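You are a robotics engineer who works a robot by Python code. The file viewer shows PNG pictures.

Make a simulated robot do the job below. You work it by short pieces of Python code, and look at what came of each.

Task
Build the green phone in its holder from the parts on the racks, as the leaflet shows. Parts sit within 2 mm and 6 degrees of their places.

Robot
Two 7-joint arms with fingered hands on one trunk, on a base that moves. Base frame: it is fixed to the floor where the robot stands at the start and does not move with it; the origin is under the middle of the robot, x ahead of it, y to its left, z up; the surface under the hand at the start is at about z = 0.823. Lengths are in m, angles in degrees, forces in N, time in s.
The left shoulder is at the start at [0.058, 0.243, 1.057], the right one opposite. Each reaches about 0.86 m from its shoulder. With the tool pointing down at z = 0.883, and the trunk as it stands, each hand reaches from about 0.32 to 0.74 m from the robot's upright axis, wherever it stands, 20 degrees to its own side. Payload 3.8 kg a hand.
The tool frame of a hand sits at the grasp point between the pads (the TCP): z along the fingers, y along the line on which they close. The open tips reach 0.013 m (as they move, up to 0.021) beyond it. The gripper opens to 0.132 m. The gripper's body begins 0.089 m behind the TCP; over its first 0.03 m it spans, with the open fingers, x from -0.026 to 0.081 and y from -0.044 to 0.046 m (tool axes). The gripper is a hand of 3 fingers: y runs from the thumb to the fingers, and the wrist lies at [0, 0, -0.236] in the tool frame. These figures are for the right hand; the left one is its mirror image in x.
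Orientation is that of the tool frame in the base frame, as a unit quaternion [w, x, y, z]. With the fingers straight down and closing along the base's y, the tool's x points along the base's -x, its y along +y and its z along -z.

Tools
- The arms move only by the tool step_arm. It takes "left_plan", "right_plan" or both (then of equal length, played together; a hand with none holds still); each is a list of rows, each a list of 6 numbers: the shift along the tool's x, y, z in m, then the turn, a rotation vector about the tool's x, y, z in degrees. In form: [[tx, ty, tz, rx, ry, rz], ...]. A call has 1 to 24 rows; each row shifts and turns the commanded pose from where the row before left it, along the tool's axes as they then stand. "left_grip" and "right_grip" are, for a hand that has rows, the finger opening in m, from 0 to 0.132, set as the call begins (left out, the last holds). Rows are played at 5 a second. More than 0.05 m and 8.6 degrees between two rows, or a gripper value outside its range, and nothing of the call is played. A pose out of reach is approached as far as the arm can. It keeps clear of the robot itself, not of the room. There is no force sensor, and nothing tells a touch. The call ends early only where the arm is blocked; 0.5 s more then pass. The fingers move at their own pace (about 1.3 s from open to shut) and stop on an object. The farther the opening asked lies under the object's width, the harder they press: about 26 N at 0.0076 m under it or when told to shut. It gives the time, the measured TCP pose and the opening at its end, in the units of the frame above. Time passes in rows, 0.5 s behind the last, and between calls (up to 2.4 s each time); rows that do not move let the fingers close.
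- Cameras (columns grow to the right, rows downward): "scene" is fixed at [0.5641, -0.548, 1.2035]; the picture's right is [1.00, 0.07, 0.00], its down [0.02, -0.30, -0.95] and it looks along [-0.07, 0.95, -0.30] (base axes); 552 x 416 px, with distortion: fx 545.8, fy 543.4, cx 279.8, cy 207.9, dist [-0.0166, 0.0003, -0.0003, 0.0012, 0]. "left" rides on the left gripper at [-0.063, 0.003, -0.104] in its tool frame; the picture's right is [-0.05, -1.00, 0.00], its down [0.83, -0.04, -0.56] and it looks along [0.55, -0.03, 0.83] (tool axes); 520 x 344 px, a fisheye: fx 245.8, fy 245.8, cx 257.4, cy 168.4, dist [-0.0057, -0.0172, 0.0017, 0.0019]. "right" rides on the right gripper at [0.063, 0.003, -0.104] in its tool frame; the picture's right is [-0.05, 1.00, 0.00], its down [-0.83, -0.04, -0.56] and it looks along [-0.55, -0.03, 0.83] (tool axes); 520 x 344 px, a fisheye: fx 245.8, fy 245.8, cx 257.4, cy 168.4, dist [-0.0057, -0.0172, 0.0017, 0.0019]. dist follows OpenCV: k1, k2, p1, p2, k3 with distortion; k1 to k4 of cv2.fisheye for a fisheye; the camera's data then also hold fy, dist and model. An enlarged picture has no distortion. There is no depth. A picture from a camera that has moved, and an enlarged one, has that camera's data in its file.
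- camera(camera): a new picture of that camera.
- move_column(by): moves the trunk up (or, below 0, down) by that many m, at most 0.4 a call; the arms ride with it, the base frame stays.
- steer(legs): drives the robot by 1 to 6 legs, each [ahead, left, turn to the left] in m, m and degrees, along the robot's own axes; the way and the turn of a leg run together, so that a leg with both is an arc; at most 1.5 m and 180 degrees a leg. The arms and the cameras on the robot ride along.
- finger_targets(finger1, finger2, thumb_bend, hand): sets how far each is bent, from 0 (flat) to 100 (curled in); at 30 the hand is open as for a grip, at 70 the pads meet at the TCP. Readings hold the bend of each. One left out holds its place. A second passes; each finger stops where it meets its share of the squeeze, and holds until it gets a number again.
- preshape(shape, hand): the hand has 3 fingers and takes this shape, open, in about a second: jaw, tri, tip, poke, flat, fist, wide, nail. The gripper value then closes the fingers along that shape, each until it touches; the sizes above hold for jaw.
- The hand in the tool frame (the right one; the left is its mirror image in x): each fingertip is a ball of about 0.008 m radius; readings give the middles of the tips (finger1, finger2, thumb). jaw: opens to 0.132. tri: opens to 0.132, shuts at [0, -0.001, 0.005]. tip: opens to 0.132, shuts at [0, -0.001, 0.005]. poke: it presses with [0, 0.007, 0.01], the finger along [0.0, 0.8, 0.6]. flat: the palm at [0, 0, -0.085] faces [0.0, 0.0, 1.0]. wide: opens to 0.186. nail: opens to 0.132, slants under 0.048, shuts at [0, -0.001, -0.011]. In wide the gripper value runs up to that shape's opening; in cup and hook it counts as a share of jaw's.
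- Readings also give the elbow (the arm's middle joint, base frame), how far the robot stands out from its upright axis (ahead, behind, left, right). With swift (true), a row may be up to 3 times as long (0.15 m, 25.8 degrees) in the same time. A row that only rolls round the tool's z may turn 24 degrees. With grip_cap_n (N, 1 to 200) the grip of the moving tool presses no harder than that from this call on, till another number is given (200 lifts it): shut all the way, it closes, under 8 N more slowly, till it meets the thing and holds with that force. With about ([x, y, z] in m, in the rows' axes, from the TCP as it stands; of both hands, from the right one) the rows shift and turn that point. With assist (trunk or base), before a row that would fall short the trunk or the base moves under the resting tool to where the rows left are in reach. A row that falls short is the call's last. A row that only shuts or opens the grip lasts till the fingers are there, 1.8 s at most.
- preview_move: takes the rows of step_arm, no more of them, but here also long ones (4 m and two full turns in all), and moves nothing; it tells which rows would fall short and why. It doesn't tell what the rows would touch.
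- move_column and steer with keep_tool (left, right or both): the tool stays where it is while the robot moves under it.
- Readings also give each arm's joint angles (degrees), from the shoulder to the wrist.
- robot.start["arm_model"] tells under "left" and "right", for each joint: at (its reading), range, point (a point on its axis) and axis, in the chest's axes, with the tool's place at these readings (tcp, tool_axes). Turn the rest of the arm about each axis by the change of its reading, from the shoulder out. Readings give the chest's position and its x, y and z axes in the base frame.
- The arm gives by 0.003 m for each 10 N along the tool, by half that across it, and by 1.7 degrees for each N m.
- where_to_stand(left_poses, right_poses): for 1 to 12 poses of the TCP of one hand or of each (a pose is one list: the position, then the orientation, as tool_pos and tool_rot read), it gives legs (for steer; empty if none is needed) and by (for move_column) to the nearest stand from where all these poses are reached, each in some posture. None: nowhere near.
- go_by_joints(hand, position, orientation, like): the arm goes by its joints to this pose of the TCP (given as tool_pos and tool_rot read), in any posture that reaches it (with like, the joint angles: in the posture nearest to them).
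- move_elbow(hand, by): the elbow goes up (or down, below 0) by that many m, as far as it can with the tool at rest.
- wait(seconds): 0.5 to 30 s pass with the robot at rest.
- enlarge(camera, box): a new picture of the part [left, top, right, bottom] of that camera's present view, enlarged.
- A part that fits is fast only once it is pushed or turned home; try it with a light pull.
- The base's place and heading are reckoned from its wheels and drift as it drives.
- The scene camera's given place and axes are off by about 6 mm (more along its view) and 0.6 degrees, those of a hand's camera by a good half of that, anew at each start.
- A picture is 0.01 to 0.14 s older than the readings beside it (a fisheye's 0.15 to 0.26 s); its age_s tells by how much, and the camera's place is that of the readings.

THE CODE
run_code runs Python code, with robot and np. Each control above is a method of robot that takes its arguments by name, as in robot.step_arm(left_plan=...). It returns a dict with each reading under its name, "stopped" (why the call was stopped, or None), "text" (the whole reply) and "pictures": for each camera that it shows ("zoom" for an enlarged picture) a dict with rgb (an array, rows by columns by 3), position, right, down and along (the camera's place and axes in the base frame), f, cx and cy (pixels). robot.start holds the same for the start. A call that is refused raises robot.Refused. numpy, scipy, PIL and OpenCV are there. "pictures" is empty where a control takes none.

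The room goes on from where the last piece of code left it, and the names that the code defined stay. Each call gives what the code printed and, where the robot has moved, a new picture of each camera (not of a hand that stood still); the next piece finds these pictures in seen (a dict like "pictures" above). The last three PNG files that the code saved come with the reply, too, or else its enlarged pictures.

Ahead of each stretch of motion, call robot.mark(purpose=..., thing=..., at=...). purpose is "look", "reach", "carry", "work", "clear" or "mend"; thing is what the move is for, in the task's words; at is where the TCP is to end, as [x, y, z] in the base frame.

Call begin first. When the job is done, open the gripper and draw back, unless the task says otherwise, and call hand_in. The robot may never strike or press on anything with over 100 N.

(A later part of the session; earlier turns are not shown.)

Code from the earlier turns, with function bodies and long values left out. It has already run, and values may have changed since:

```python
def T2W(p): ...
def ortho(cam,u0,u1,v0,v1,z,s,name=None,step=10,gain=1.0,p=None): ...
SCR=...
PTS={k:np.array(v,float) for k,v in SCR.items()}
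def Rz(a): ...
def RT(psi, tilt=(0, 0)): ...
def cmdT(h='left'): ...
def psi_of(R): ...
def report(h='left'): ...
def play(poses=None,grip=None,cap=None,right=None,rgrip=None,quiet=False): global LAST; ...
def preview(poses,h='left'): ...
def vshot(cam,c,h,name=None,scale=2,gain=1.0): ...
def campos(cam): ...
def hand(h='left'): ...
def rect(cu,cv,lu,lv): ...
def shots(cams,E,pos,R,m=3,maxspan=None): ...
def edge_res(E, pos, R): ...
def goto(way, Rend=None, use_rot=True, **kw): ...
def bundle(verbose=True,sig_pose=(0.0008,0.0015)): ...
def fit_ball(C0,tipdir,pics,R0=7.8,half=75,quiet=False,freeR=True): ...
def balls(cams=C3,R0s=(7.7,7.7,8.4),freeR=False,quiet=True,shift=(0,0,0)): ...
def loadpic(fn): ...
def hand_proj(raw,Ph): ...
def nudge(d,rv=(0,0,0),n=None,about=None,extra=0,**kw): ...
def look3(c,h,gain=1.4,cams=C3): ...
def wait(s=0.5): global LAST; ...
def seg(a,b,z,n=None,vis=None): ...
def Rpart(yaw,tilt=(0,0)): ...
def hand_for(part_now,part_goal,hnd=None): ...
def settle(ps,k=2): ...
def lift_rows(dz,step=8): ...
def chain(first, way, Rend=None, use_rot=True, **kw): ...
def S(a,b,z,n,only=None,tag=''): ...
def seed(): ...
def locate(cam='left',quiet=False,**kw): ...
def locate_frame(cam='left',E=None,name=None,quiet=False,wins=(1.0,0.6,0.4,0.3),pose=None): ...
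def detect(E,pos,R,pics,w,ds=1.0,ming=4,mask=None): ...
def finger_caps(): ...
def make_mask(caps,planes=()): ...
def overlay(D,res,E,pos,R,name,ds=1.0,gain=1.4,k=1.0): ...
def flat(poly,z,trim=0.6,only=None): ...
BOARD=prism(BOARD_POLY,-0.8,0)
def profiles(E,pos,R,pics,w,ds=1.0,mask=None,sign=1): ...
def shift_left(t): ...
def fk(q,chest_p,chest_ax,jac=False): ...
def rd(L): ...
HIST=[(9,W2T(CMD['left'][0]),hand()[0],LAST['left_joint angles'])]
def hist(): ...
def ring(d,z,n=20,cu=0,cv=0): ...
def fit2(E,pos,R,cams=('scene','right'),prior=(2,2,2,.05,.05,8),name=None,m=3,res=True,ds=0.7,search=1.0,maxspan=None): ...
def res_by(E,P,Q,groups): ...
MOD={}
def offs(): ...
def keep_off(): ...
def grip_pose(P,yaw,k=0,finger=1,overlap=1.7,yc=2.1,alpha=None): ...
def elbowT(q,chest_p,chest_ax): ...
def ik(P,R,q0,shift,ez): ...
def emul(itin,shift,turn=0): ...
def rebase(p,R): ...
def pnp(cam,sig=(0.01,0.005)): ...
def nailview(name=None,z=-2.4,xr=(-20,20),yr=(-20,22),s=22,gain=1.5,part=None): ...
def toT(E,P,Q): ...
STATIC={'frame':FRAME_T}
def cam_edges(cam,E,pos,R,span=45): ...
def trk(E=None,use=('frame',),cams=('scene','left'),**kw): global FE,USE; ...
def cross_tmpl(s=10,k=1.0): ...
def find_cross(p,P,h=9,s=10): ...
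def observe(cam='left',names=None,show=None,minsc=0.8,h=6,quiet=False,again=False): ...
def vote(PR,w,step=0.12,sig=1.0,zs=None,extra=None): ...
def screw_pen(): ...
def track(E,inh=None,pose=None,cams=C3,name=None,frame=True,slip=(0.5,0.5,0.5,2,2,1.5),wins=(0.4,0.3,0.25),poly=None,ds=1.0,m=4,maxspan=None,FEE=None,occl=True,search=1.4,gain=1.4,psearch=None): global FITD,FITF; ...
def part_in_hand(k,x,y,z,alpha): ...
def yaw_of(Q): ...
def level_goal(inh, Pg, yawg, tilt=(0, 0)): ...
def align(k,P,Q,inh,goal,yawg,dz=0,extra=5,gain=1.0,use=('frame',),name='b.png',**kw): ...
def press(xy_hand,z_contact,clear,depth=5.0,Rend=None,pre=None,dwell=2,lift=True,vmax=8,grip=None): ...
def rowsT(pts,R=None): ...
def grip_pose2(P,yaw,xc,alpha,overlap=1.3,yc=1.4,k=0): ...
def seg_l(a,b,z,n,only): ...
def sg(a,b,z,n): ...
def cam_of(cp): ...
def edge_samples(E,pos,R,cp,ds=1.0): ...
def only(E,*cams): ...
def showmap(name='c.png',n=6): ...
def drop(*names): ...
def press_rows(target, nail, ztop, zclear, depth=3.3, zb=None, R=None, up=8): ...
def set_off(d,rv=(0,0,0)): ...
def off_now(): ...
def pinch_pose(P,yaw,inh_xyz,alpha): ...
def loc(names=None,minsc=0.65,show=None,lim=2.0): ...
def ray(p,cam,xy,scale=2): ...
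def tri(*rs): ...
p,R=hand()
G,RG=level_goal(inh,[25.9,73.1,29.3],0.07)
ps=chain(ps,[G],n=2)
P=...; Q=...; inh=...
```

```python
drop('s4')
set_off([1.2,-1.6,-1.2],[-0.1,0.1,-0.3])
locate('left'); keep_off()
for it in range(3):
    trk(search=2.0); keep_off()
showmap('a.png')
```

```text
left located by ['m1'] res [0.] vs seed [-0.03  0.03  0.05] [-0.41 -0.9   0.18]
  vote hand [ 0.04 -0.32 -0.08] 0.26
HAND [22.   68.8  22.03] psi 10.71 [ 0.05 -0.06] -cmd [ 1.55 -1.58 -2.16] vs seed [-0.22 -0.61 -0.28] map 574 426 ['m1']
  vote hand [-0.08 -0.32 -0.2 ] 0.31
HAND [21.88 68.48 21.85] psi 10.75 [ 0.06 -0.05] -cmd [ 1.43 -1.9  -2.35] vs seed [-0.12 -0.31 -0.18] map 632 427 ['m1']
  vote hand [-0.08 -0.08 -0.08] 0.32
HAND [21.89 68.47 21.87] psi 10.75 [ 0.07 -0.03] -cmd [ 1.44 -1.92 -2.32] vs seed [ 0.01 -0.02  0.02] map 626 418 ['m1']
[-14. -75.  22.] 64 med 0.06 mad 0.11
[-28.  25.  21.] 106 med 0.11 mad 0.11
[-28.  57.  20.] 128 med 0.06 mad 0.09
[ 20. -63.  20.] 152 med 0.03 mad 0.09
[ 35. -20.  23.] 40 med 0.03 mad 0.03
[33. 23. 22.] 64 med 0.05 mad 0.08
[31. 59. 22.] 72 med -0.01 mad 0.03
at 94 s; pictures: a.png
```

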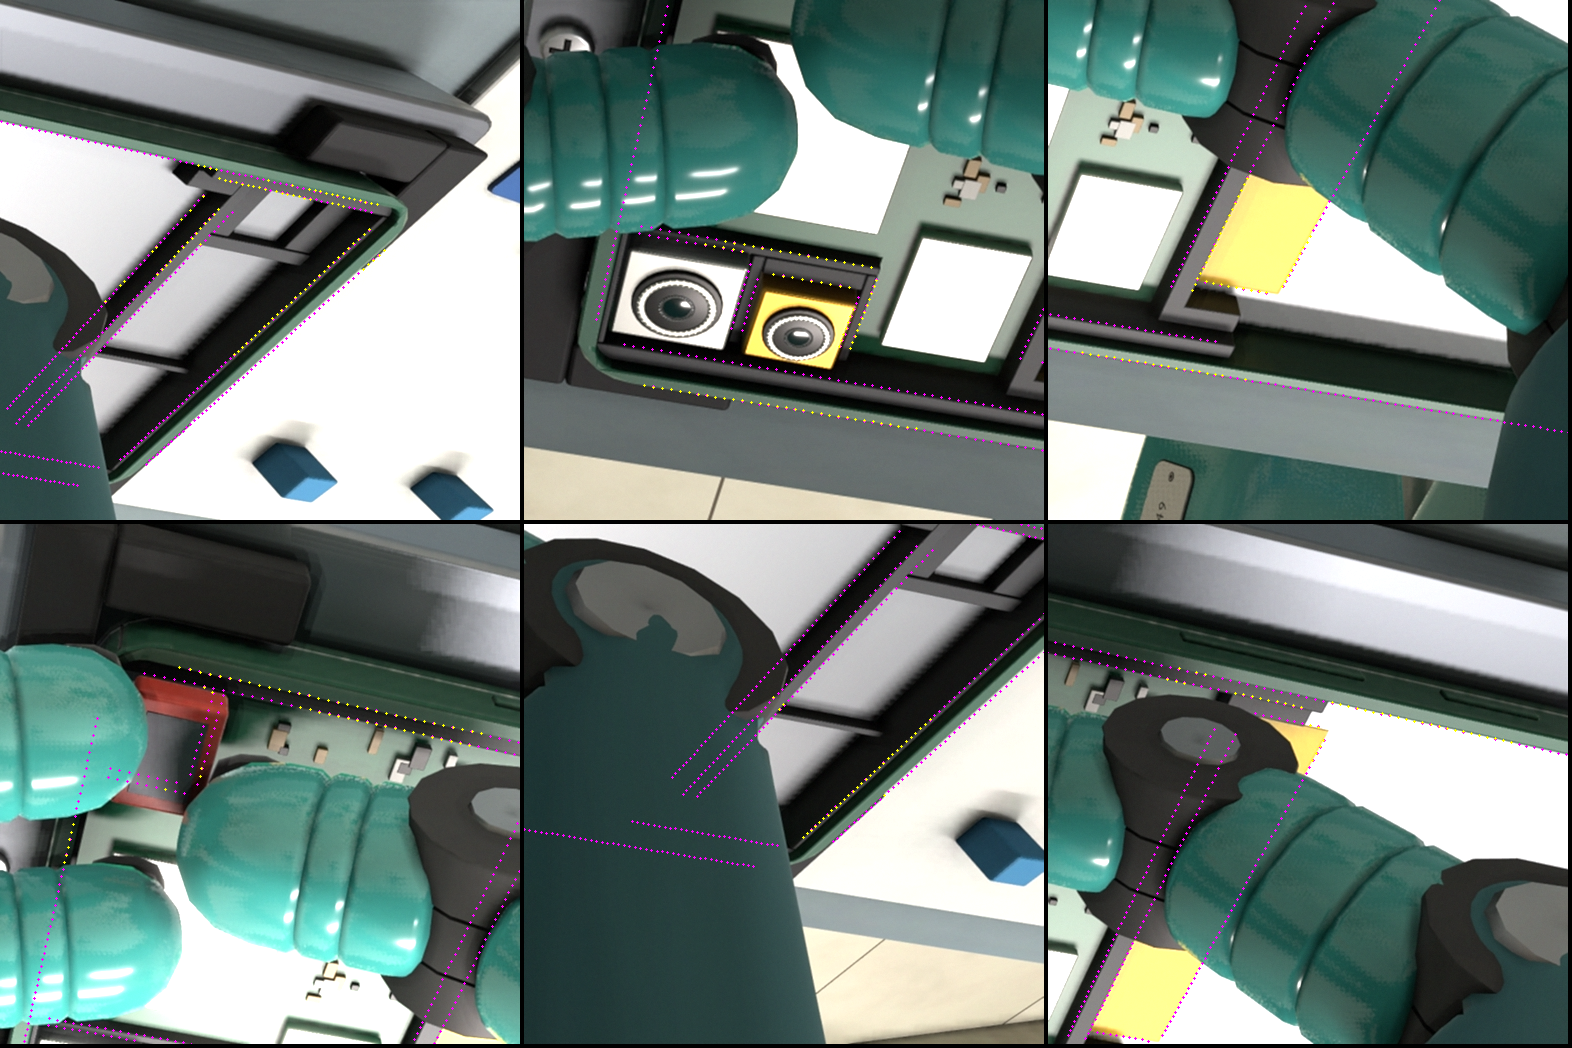

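```python
MOD['cam2t']=flat(rect(0,0,10.15,10.15),0,trim=0.9)+ring(6.85,0.9,24)+ring(5.6,0.9,20)
P1,Q1,_,_=trk(MOD['cam1t'],pose=(np.array([-26.0,71.15,20.4]),np.eye(3)),cams=['left'],slip=(1,1,0.02,.2,.2,3),ds=0.5,search=0.4,name='a.png')
P2,Q2,_,_=trk(MOD['cam2t'],pose=(np.array([-27.1,57.4,20.4]),np.eye(3)),cams=['left'],slip=(1,1,0.02,.2,.2,3),ds=0.5,search=0.4,name='b.png')
print(len(BOARD)); 
for e in BOARD: print(e['a'].round(1),e['b'].round(1),e['z0'],e['z1'])
ortho('left',-36,40,28,92,18.6,14,'c.png',step=4,gain=1.2);
```

```text
vote hand [-0.04 -0.04 -0.04] 0.46  vote part [ 0.2  -0.28  0.08] 0.71
PART [-25.95  70.94  20.4 ] yaw 0.35 tilt [-0.01 -0.1 ] [('left', 120, 108)] slip [ 0.05 -0.21 -0.   -0.01 -0.1   0.35] in hand [46.56 11.33  1.48]
HAND [21.9  68.48 21.89] psi 10.74 [ 0.07 -0.02] -cmd [ 1.46 -1.91 -2.3 ] vs seed [0.02 0.01 0.02] map 623 423 ['m1']
  vote hand [-0.04 -0.04 -0.04] 0.46  vote part [ 0.08 -0.04  0.2 ] 0.5
PART [-27.3   57.19  20.39] yaw -0.63 tilt [ 0.19 -0.39] [('left', 104, 75)] slip [-0.2  -0.21 -0.01  0.19 -0.39 -0.63] in hand [50.45 -1.92  1.48]
HAND [21.91 68.48 21.9 ] psi 10.74 [ 0.08 -0.01] -cmd [ 1.46 -1.9  -2.29] vs seed [0.02 0.01 0.03] map 615 426 ['m1']
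8
[ 32.2 -22.4] [32.2 10.6] -0.8 0
[31.6 11.2] [18.5 11.2] -0.8 0
[17.8 11.8] [17.8 21.6] -0.8 0
[17.2 22.2] [-16.6  22.2] -0.8 0
[-17.2  21.6] [-17.2  -4.6] -0.8 0
[-17.8  -5.2] [-31.6  -5.2] -0.8 0
[-32.2  -5.8] [-32.2 -22.4] -0.8 0
[-31.6 -23. ] [ 31.6 -23. ] -0.8 0
at 94 s; pictures: a.png, b.png, c.png
```

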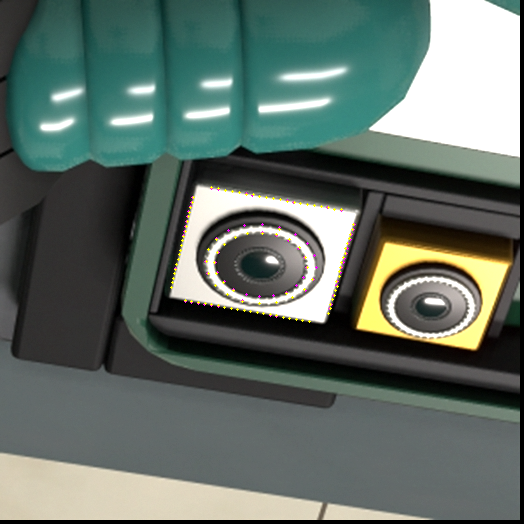

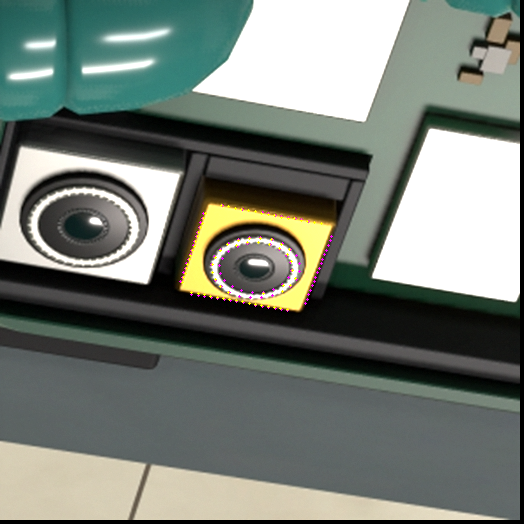

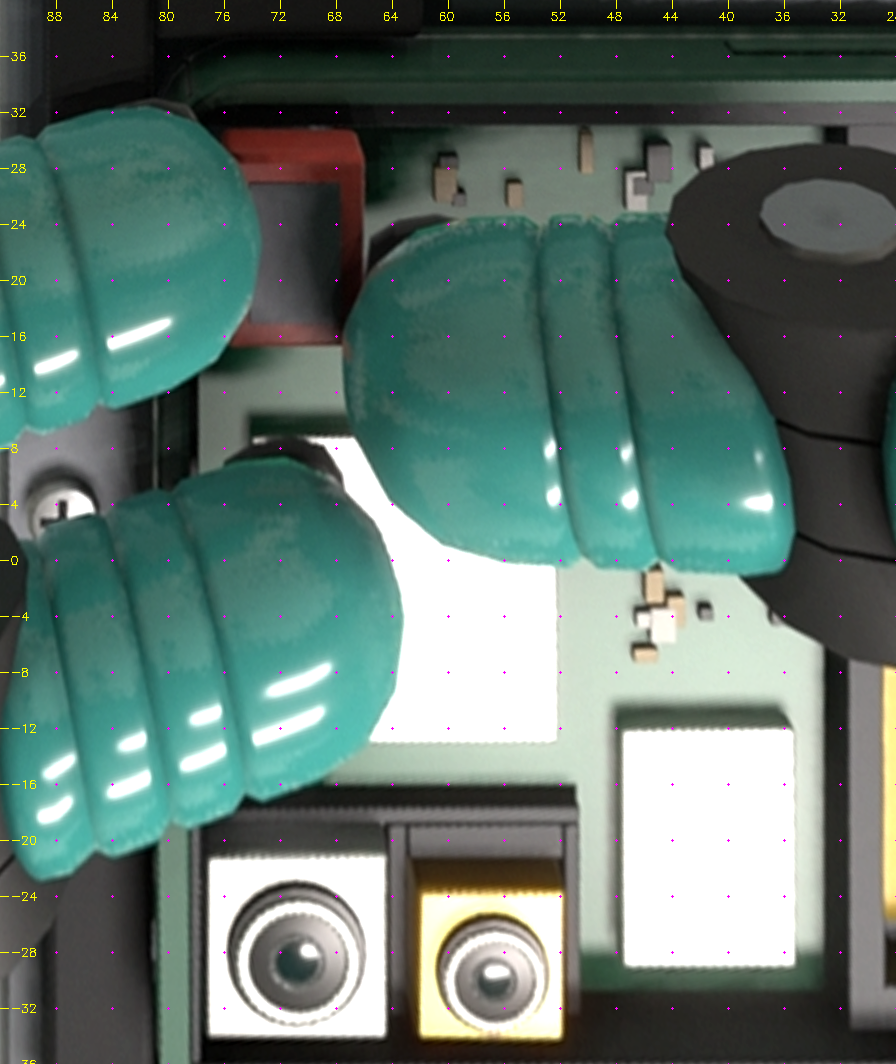

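```python
STATIC['c1']=toT(MOD['cam1t'],np.array([-25.98,71.08,20.4]),Rz(0.1)); STATIC['c2']=toT(MOD['cam2t'],np.array([-27.2,57.33,20.4]),Rz(-0.3))
UT=['frame','c1','c2']
for it in range(2):
    P,Q,inh,pics=trk(MOD['earh'],inh=inh,use=UT,cams=['left'],slip=(0.4,0.4,0.02,1,1,1.5),ds=0.3,search=0,occl=False); keep_off()
HIST.pop(); hist()
P,Q,inh=align('earh',P,Q,inh,np.array([26.0,73.15]),0.0,dz=-0.8,extra=4,ds=0.3,use=UT,slip=(0.3,0.3,0.02,1,1,1.5))
```

```text
PART [27.32 72.06 27.86] yaw -0.61 tilt [0.88 0.12] [('left', 110, 78)] slip [ 0.01  0.    0.    0.42  0.06 -0.05] in hand [-5.98  2.46 -6.02]
HAND [21.91 68.54 21.85] psi 10.74 [0.03 0.01] -cmd [ 1.46 -1.85 -2.35] vs seed [ 0.02  0.07 -0.02] map 1081 707 ['m1']
PART [27.32 72.07 27.84] yaw -0.72 tilt [1.17 0.1 ] [('left', 110, 79)] slip [ 0.    0.    0.    0.31 -0.03 -0.11] in hand [-5.98  2.46 -6.02]
HAND [21.9  68.54 21.82] psi 10.75 [0.01 0.02] -cmd [ 1.45 -1.84 -2.37] vs seed [-0.01  0.   -0.03] map 1082 705 ['m1']
cmd step [ 37.4  331.85  -5.21] true step [ 39.2  331.57  -9.29] dq [ -2.8 -50.   -5.6  -7.6  -7.8  12.2 -39.1]
  vote part [-0.04 -0.04 -0.04] 0.51
PART [26.6  73.32 27.92] yaw -0.07 tilt [1.15 0.05] [('left', 110, 72)] slip [ 0.01 -0.02  0.   -0.05  0.04  0.14] in hand [-5.99  2.43 -6.03]
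HAND [21.22 69.77 21.89] psi 11.26 [ 0.04 -0.09] -cmd [ 2.04 -1.62 -1.5 ] vs seed [0.59 0.22 0.87] map 1086 703 ['s2', 's4', 'm1']
cmd step [-1.27  1.01 -0.8 ] true step [-0.68  1.23  0.07] dq [ 0.  -0.2  0.   0.   0.   0.1  0.3]
   off goal [0.6  0.17] yaw -0.07
at 95 s; pictures: scene, b.png
```

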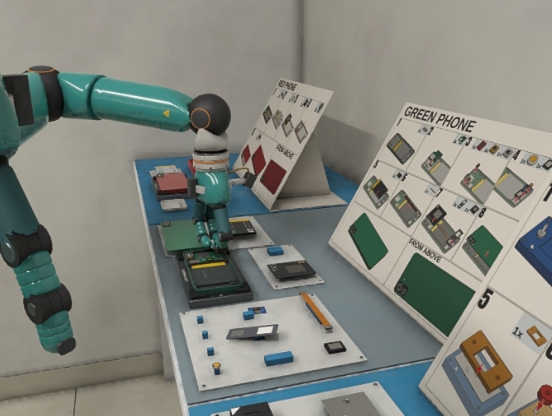

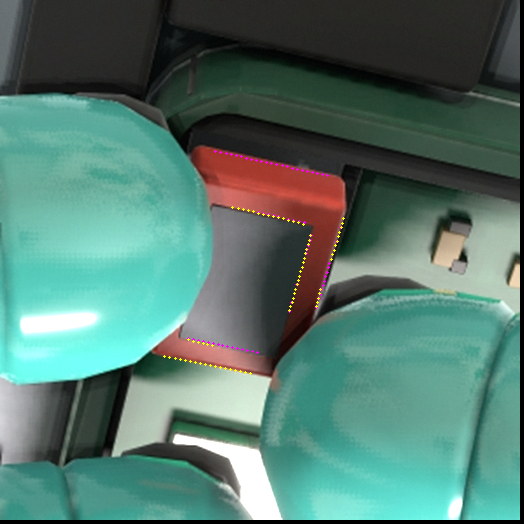

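```python
_observe0=observe
def observe(cam='left',names=None,show=None,minsc=0.8,h=6,quiet=False,again=False):
    if cam=='left':
        cp=campos('left'); names=[k for k in (names or SCR) if np.linalg.norm(PTS[k]-cp)<235]
        if not names: return []
    return _observe0(cam,names,show,minsc,h,quiet,again)
drop('s2','s4')
for it in range(3):
    P,Q,inh,pics=trk(MOD['earh'],inh=inh,use=UT,cams=['left'],slip=(0.4,0.4,0.02,.5,.5,1.5),ds=0.3,search=0.6 if it==0 else 0,psearch=0,occl=False); keep_off()
HIST.pop(); hist(); showmap('a.png')
```

```text
vote hand [ 0.   -0.12  0.  ] 0.36
PART [26.64 73.27 27.91] yaw -0.06 tilt [1.15 0.09] [('left', 110, 71)] slip [ 0.   -0.    0.   -0.01 -0.01  0.04] in hand [-5.99  2.43 -6.03]
HAND [21.25 69.73 21.88] psi 11.22 [ 0.05 -0.04] -cmd [ 2.07 -1.67 -1.51] vs seed [ 0.03 -0.05 -0.01] map 1120 728 ['m1']
PART [26.66 73.27 27.92] yaw -0.03 tilt [1.14 0.09] [('left', 110, 72)] slip [ 0.   -0.    0.   -0.02 -0.01  0.03] in hand [-5.99  2.43 -6.03]
HAND [21.26 69.73 21.88] psi 11.22 [ 0.05 -0.03] -cmd [ 2.08 -1.67 -1.51] vs seed [0.01 0.   0.  ] map 1114 721 ['m1']
PART [26.67 73.27 27.93] yaw -0.04 tilt [1.13 0.1 ] [('left', 110, 71)] slip [ 0.    0.    0.   -0.01  0.01 -0.  ] in hand [-5.99  2.43 -6.04]
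HAND [21.26 69.73 21.89] psi 11.22 [ 0.05 -0.03] -cmd [ 2.09 -1.67 -1.51] vs seed [ 0.01 -0.    0.01] map 1109 732 ['m1']
cmd step [-1.27  1.01 -0.8 ] true step [-0.64  1.19  0.07] dq [ 0.  -0.2  0.   0.   0.   0.1  0.3]
[-12. -74.  22.] 76 med 0.11 mad 0.14
[-36.  -8.  23.] 15 med 0.1 mad 0.1
[-26.  25.  20.] 128 med 0.12 mad 0.12
[-26.  62.  21.] 275 med 0.04 mad 0.07
[ 19. -62.  20.] 142 med 0.0 mad 0.07
[ 35. -20.  23.] 41 med 0.02 mad 0.02
[27. 24. 21.] 92 med 0.07 mad 0.1
[29. 62. 22.] 94 med 0.02 mad 0.04
[-25.  70.  20.] 121 med 0.04 mad 0.08
[-27.  57.  20.] 125 med 0.08 mad 0.13
at 95 s; pictures: a.png
```

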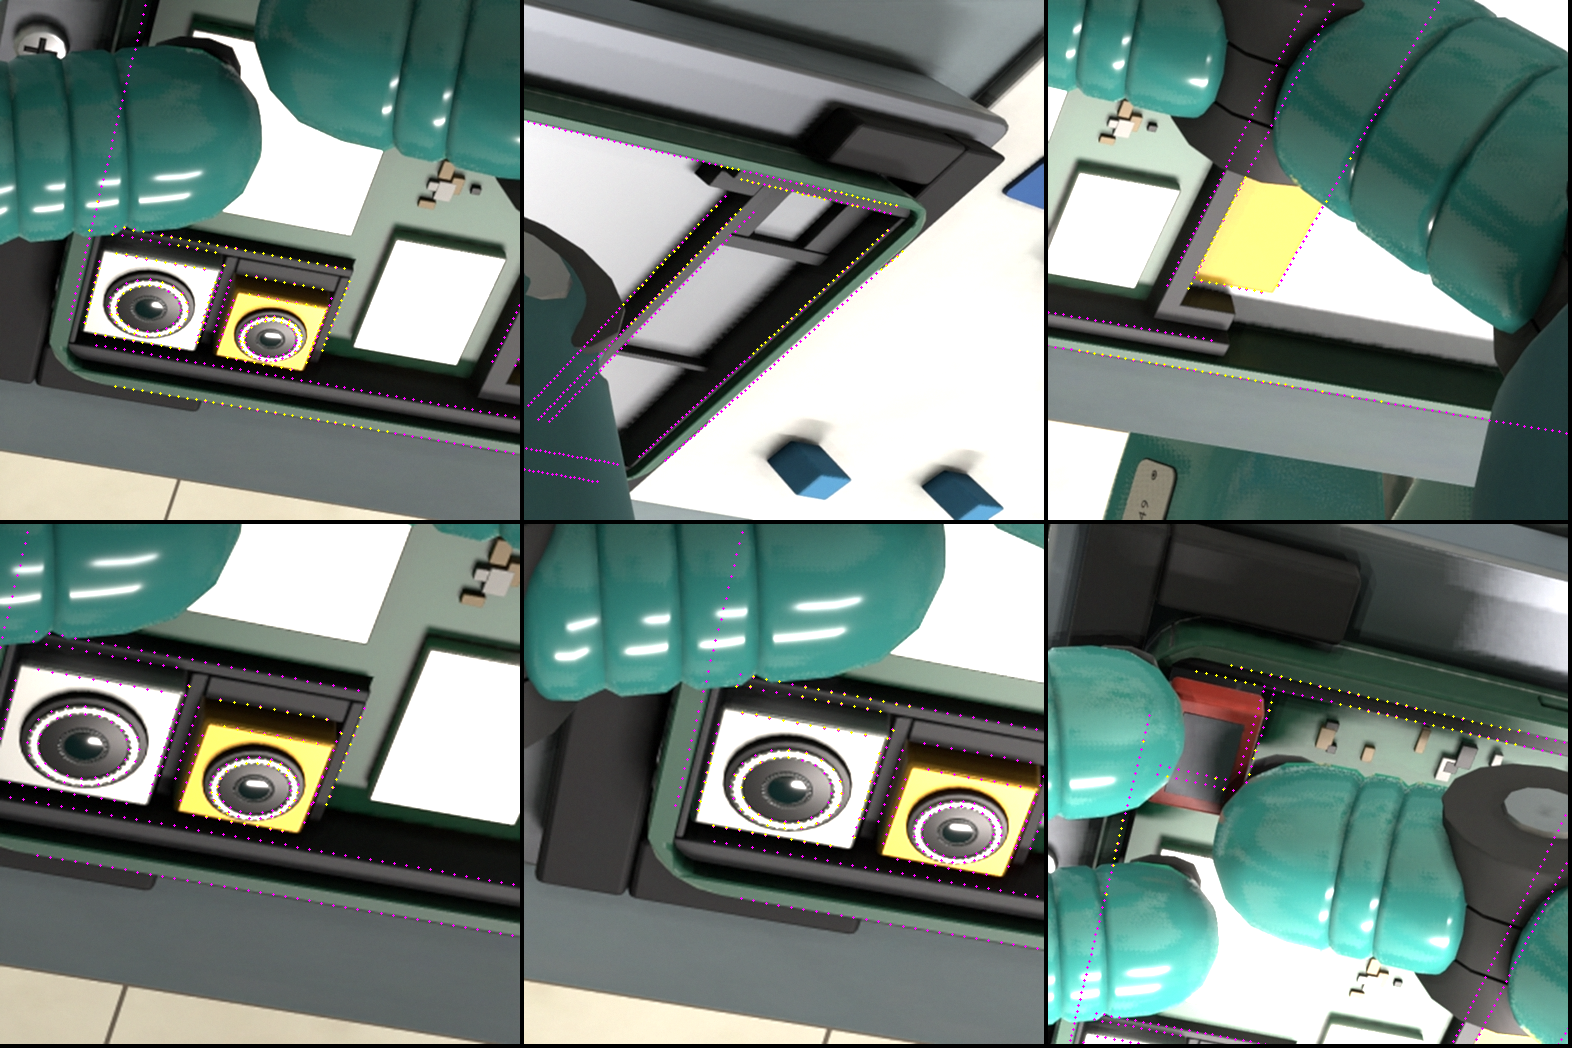

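```python
P,Q,inh=align('earh',P,Q,inh,np.array([25.9,73.1]),0.0,dz=-0.9,extra=3,ds=0.3,use=UT,slip=(0.3,0.3,0.02,.5,.5,1.5))
for it in range(1):
    P,Q,inh,pics=trk(MOD['earh'],inh=inh,use=UT,cams=['left'],slip=(0.4,0.4,0.02,.5,.5,1.5),ds=0.3,search=0.6,psearch=0,occl=False); keep_off()
vshot('scene',P,(16,16,8),'a.png',gain=1.4)
```

```text
vote hand [-0.1  -0.1   0.02] 0.3  vote part [-0.04 -0.04 -0.04] 0.53
PART [25.49 73.15 26.84] yaw 0.19 tilt [1.02 0.1 ] [('left', 110, 76)] slip [ 0.01 -0.01  0.   -0.11 -0.    0.19] in hand [-6.    2.42 -6.04]
HAND [20.09 69.61 20.79] psi 11.25 [ 0.05 -0.03] -cmd [ 1.68 -1.61 -1.7 ] vs seed [-0.41  0.06 -0.2 ] map 1122 725 ['m1']
cmd step [-0.77 -0.17 -0.9 ] true step [-1.18 -0.11 -1.1 ] dq [ 0.  -0.1 -0.1  0.3 -0.1 -0.2  0.2]
   off goal [-0.41  0.05] yaw 0.19
  vote hand [0. 0. 0.] 0.36
PART [25.5  73.16 26.84] yaw 0.24 tilt [0.9 0.1] [('left', 110, 76)] slip [ 0.   -0.    0.   -0.11 -0.01  0.04] in hand [-6.    2.42 -6.05]
HAND [20.09 69.62 20.79] psi 11.26 [ 0.04 -0.02] -cmd [ 1.68 -1.6  -1.7 ] vs seed [ 0.    0.01 -0.  ] map 1124 725 ['m1']
at 96 s; pictures: scene, b.png, a.png
```

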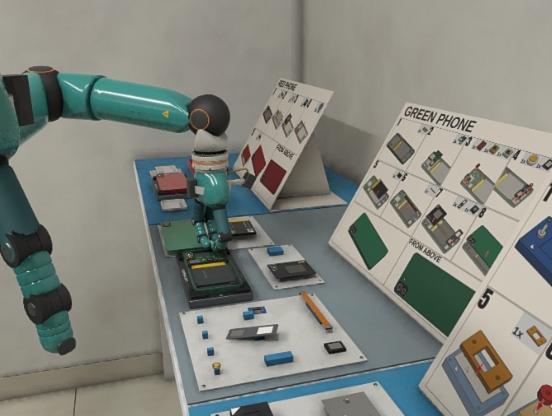

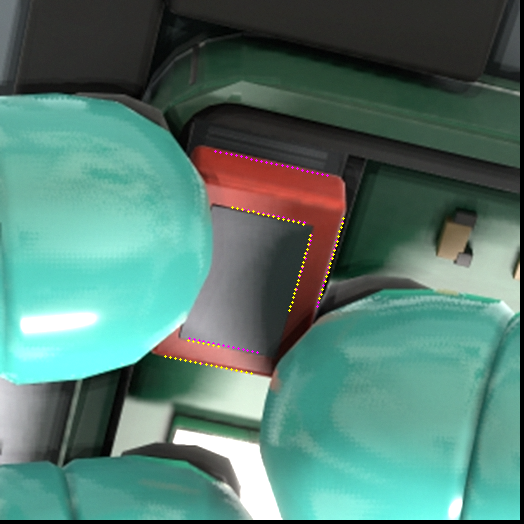

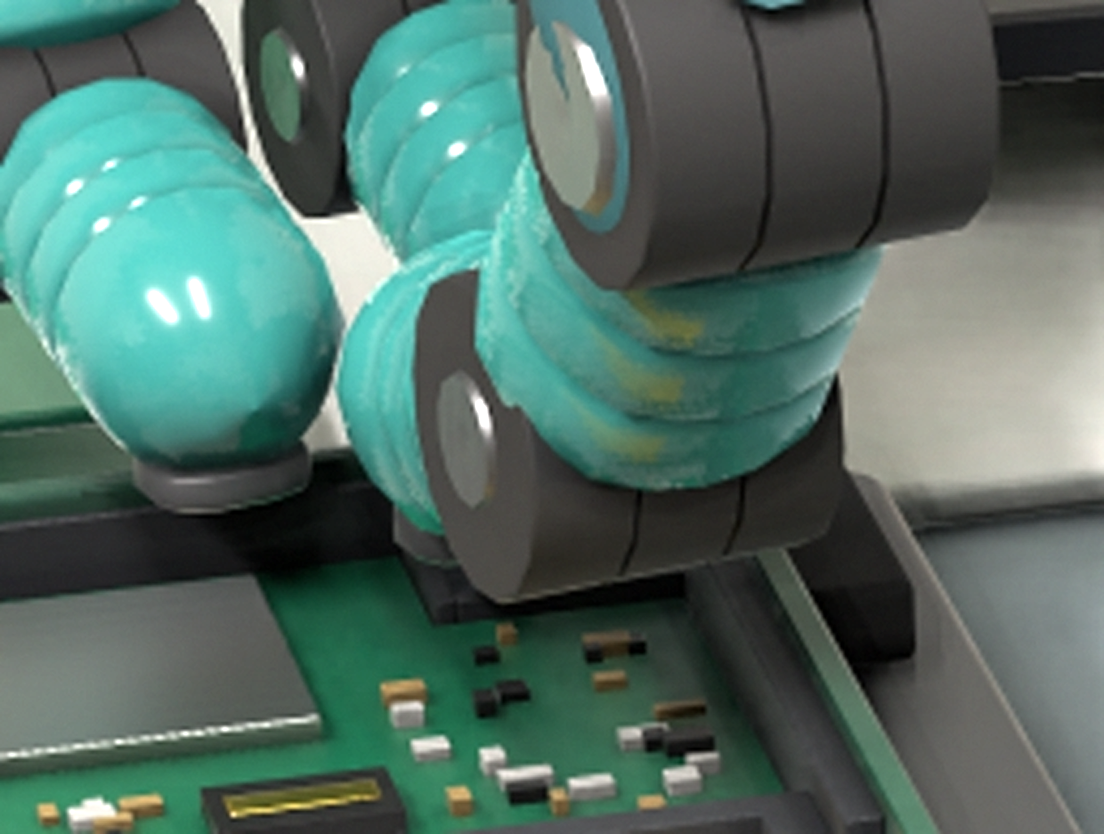

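```python
P,Q,inh=align('earh',P,Q,inh,np.array([26.1,73.13]),0.0,dz=-0.15,extra=3,ds=0.3,use=UT,slip=(0.3,0.3,0.02,.5,.5,1.5))
```

```text
vote hand [0.02 0.14 0.14] 0.31  vote part [-0.04 -0.04 -0.04] 0.53
PART [25.5  73.17 26.84] yaw 0.26 tilt [0.8  0.08] [('left', 110, 77)] slip [ 0.    0.    0.   -0.09 -0.01  0.04] in hand [-6.    2.42 -6.05]
HAND [20.09 69.63 20.78] psi 11.23 [ 0.03 -0.03] -cmd [ 1.08 -1.56 -1.57] vs seed [-0.6   0.04  0.14] map 1129 735 ['m1']
cmd step [ 0.6  -0.03 -0.15] true step [ 0.    0.02 -0.01] dq [ 0.  -0.1  0.   0.   0.   0.  -0.1]
   off goal [-0.6   0.04] yaw 0.26
at 97 s; pictures: scene, b.png
```

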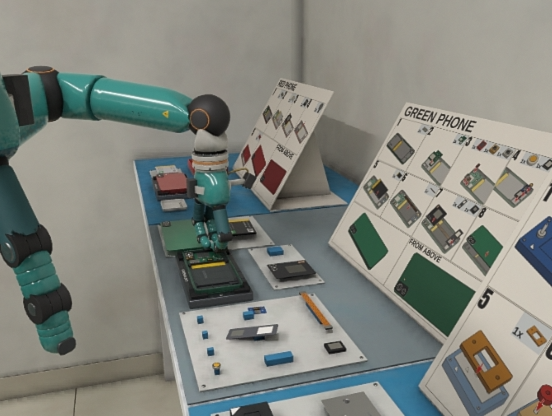

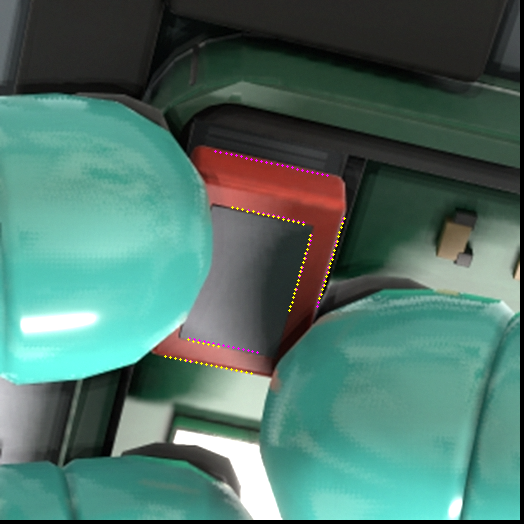

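```python
nudge([0.3,0,0],n=1,extra=3,quiet=True)
P,Q,inh,pics=trk(MOD['earh'],inh=inh,use=UT,cams=['left'],slip=(0.3,0.3,0.02,.5,.5,1.5),ds=0.3,search=0.9,psearch=0.3,occl=False,name='b.png'); keep_off(); hist()
```

```text
vote hand [-0.06 -0.06 -0.06] 0.33  vote part [-0.18 -0.06 -0.3 ] 0.53
PART [25.5  73.17 26.85] yaw 0.21 tilt [0.75 0.09] [('left', 110, 77)] slip [ 0.    0.    0.   -0.07  0.02 -0.03] in hand [-6.    2.42 -6.06]
HAND [20.09 69.64 20.78] psi 11.22 [ 0.06 -0.03] -cmd [ 0.78 -1.56 -1.56] vs seed [-0.3   0.01  0.  ] map 1123 736 ['m1']
cmd step [0.3 0.  0. ] true step [0.   0.01 0.  ] dq [0. 0. 0. 0. 0. 0. 0.]
at 98 s; pictures: scene, b.png
```

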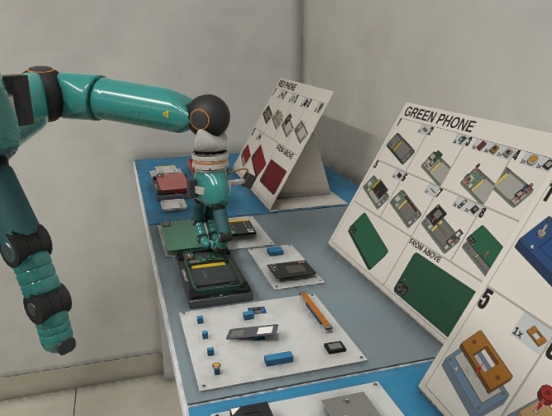

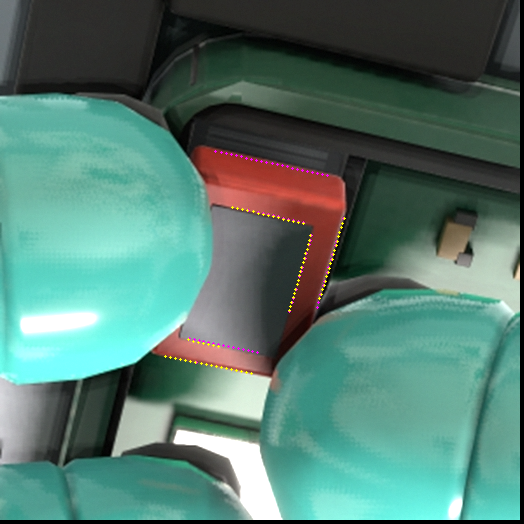

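```python
nudge([0.3,0,0],n=1,extra=4,quiet=True)
P,Q,inh,pics=trk(MOD['earh'],inh=inh,use=UT,cams=['left'],slip=(0.3,0.3,0.02,.5,.5,1.5),ds=0.3,search=0.9,psearch=0.3,occl=False,name='b.png'); keep_off(); hist()
```

```text
vote hand [ 0.06 -0.18 -0.06] 0.32  vote part [-0.18 -0.06 -0.3 ] 0.52
PART [26.54 72.85 26.92] yaw -0.26 tilt [0.83 0.13] [('left', 110, 79)] slip [-0.    0.02  0.    0.05  0.03 -0.44] in hand [-6.    2.44 -6.06]
HAND [21.13 69.3  20.85] psi 11.19 [ 0.08 -0.02] -cmd [ 1.52 -1.9  -1.49] vs seed [ 0.74 -0.34  0.07] map 1109 685 ['m1']
cmd step [0.3 0.  0. ] true step [ 1.04 -0.34  0.07] dq [ 0.   0.2 -0.1 -0.2  0.   0.   0. ]
at 99 s; pictures: scene, b.png
```

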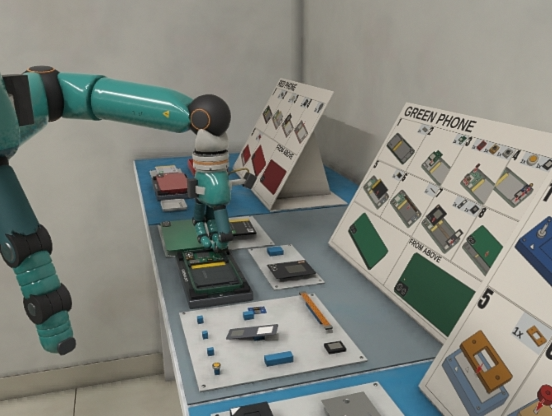

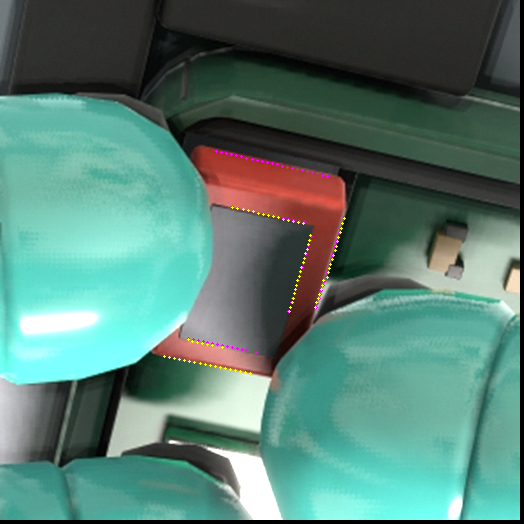

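```python
c,Rc=cmdT()
a=c+[-1.85,0.15,-0.1]; b=a+[1.25,0,0]
play([(a,Rc)]*2+[(b,Rc)]*4,quiet=True)
P,Q,inh,pics=trk(MOD['earh'],inh=inh,use=UT,cams=['left'],slip=(0.3,0.3,0.02,.5,.5,1.5),ds=0.3,search=0.9,psearch=0.3,occl=False,name='b.png'); keep_off(); hist()
```

```text
vote hand [-0.06  0.18  0.18] 0.32  vote part [ 0.18 -0.06  0.3 ] 0.53
PART [25.56 73.13 26.9 ] yaw 0.27 tilt [0.78 0.07] [('left', 110, 75)] slip [ 0.06 -0.11  0.   -0.03 -0.07  0.51] in hand [-6.05  2.32 -6.07]
HAND [20.09 69.68 20.82] psi 11.21 [ 0.06 -0.02] -cmd [ 1.08 -1.66 -1.42] vs seed [-0.44  0.23  0.07] map 1129 713 ['m1']
cmd step [-0.6   0.15 -0.1 ] true step [-1.04  0.38 -0.03] dq [ 0.  -0.2  0.   0.2 -0.1  0.1  0. ]
at 100 s; pictures: scene, b.png
```

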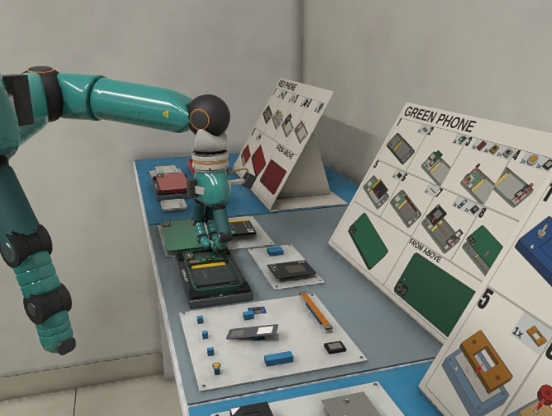

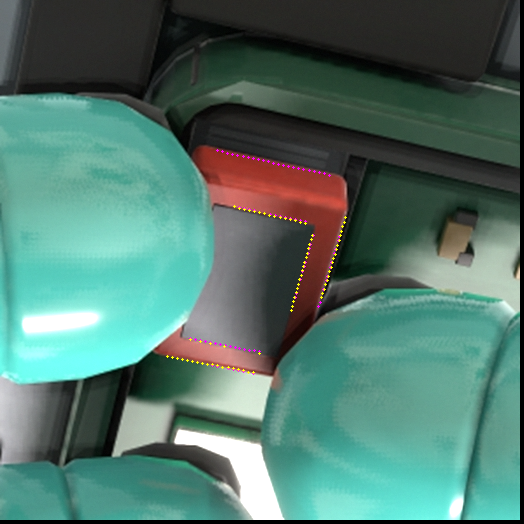

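```python
robot.mark(purpose='clear',thing='red earpiece',at=T2W(hand()[0]).tolist())
nudge([0,0,0],n=1,extra=2,grip=8,cap=200)
trk(use=UT,search=0.8); keep_off()
p,im=ortho('left',14,40,62,84,19.8,36,'a.png',step=2,gain=1.6)
```

```text
left t 101.7 meas [16.86 69.35 21.69] psi 11.36 tilt [-0.24 -0.1 ] | cmd [19.01 71.34 22.24] psi 11.57 | w 0.0079 stopped None
   tips [[-12.0, 12.7, -11.1], [12.1, 12.2, -10.6], [0.2, -12.8, -10.5]] bend [73.0, 73.0, 58.0] q [-45.3, 88.5, 67.1, 113.8, -82.6, 82.9, -45.0]
  vote hand [0.04 0.04 0.04] 0.4
HAND [20.11 69.64 20.84] psi 11.21 [ 0.06 -0.04] -cmd [ 1.1 -1.7 -1.4] vs seed [ 0.02 -0.04  0.02] map 1066 743 ['m1']
at 102 s; pictures: scene, left, a.png
```

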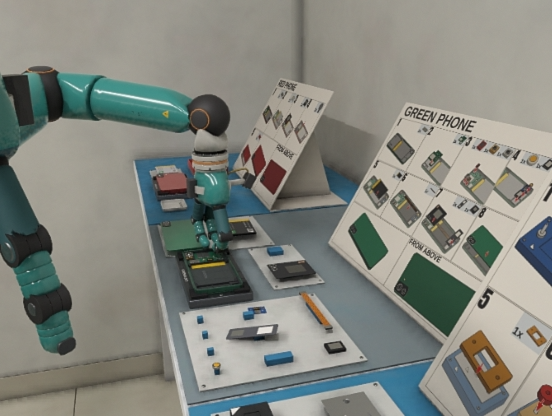

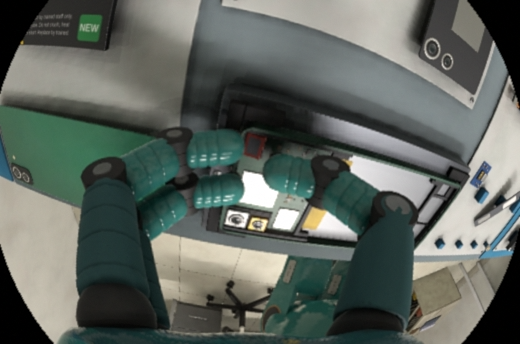

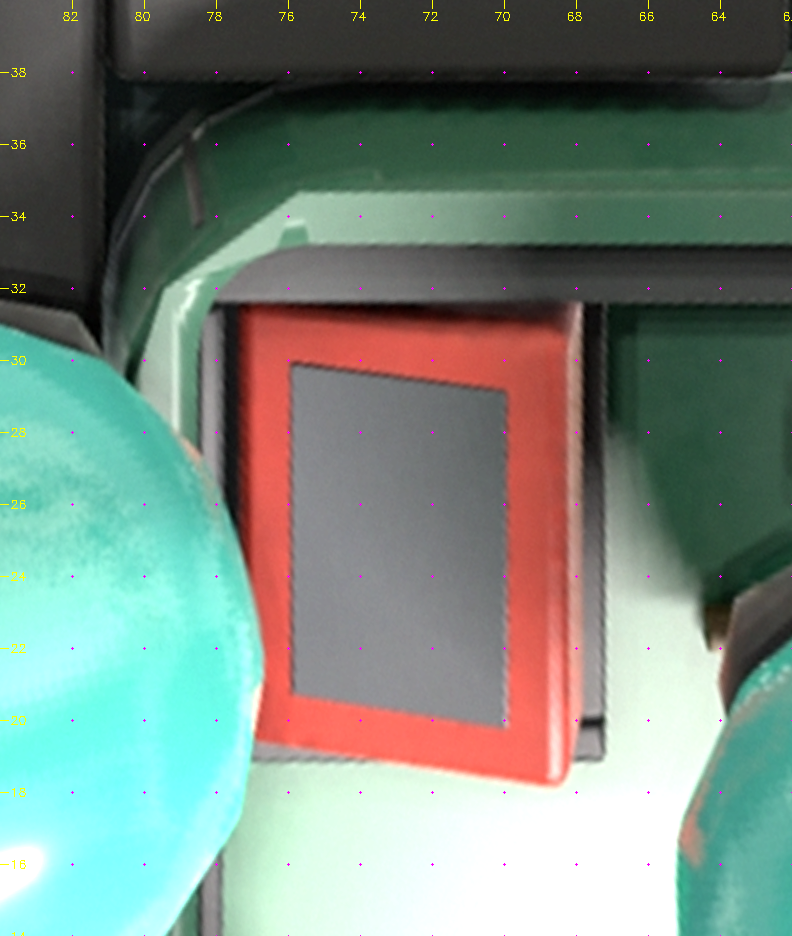

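```python
robot.mark(purpose='mend',thing='red earpiece',at=T2W([25.2,85,17.5]).tolist())
set_off([1.4,-1.7,-1.5],[-0.1,0.0,-0.3])
ps=rowsT([[21,71.5,21.6]],RT(8.5))+rowsT([[23,75.5,21.8]],RT(4.5))+rowsT([[24.8,79.3,21.5]],RT(1))+rowsT([[25.2,80.5,19.5],[25.2,80.8,17.6],[25.2,81.0,17.5]],RT(0))
play(settle(ps,3),grip=30)
trk(use=UT,search=1.5); keep_off(); hist()
nailview('a.png',yr=(-30,10),xr=(-14,14),s=28,gain=1.6)
```

```text
left t 103.6 meas [22.55 80.46 18.99] psi 0.29 tilt [-0.34  0.06] | cmd [23.8 82.7 19. ] psi 0.30 | w 0.0285 stopped None
   tips [[-12.3, 23.0, -10.3], [12.2, 23.2, -10.6], [-0.3, -23.8, -11.6]] bend [66.0, 66.0, 49.0] q [-44.8, 88.9, 64.8, 111.2, -82.7, 81.8, -58.4]

HAND [25.2  81.09 17.31] psi 0.32 [-0.08 -0.02] -cmd [ 1.4  -1.61 -1.69] vs seed [-0.    0.09 -0.19] map 1071 698 ['m1', 'm4', 'h2']
cmd step [ 4.79 11.36 -3.24] true step [ 5.11 11.41 -3.51] dq [  0.5   0.4  -2.3  -2.6  -0.1  -1.1 -13.4]
at 104 s; pictures: scene, left, a.png
```

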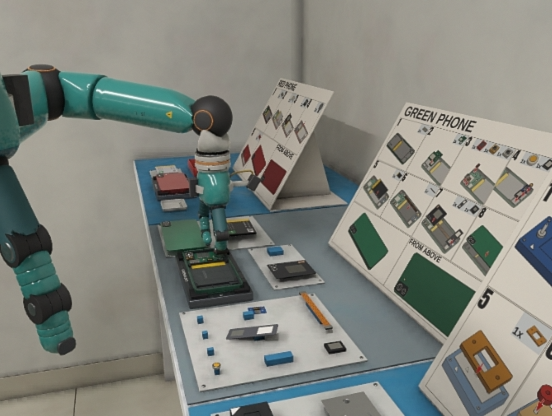

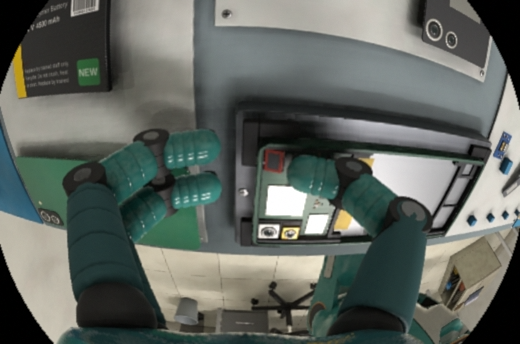

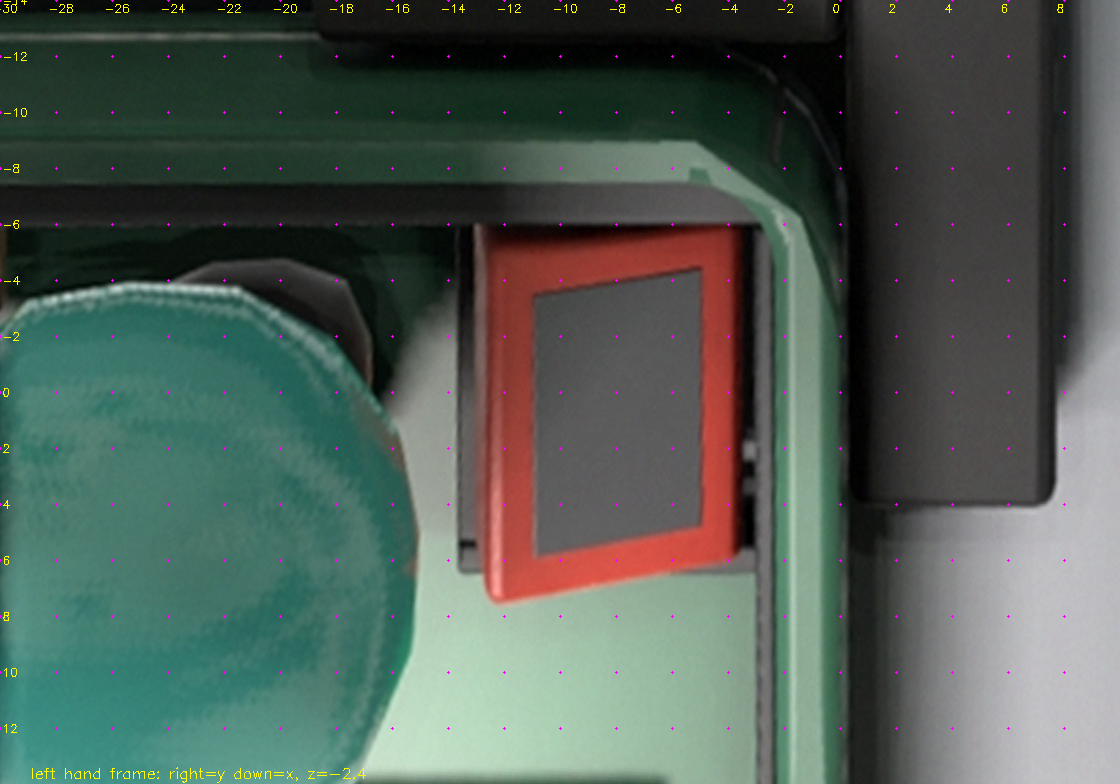

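```python
ps=goto([[25.2,85.45,17.3]],vmax=1.5)
play(settle(ps,3),quiet=True)
trk(use=UT,search=1.0); keep_off(); hist()
nailview('a.png',yr=(-30,10),xr=(-14,14),s=28,gain=1.6)
```

```text
HAND [24.32 84.98 17.3 ] psi 0.34 [-0.09 -0.04] -cmd [ 0.52 -2.09 -1.69] vs seed [-0.88 -0.47 -0.  ] map 1088 694 ['m1', 'm4', 'h2']
cmd step [ 0.    4.36 -0.01] true step [-0.87  3.89 -0.01] dq [ 0.  -0.5  0.  -0.2 -0.1  0.2 -0.7]
at 105 s; pictures: scene, left, a.png
```

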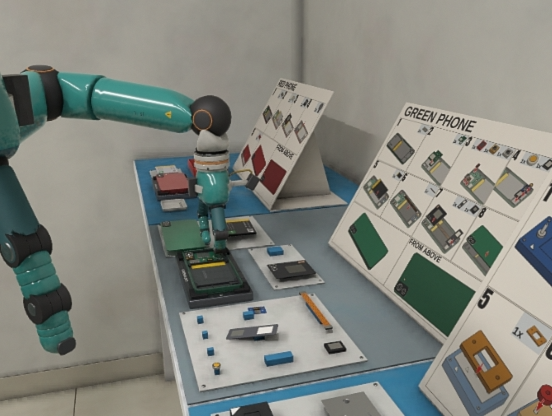

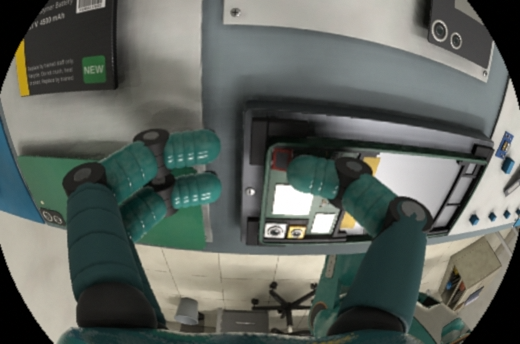

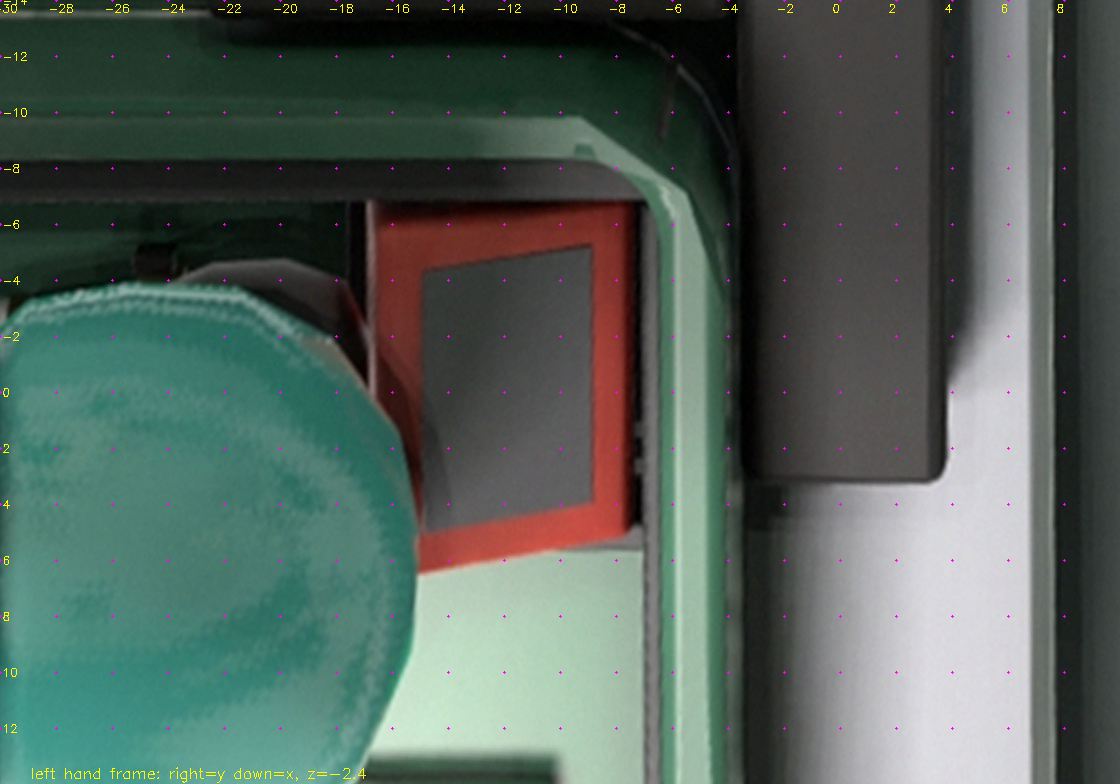

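```python
nudge([0.2,0.9,0],n=1,extra=3,quiet=True)
trk(use=UT,search=1.0); keep_off(); hist()
nailview('a.png',yr=(-30,10),xr=(-14,14),s=28,gain=1.6)
```

```text
HAND [24.61 85.86 17.39] psi 0.33 [-0.1  -0.04] -cmd [ 0.6 -2.1 -1.6] vs seed [ 0.08 -0.01  0.09] map 980 710 ['m1', 'm4', 'h2']
cmd step [0.2 0.9 0. ] true step [0.28 0.89 0.09] dq [ 0.   0.   0.  -0.2  0.   0.  -0.1]
at 106 s; pictures: scene, a.png
```

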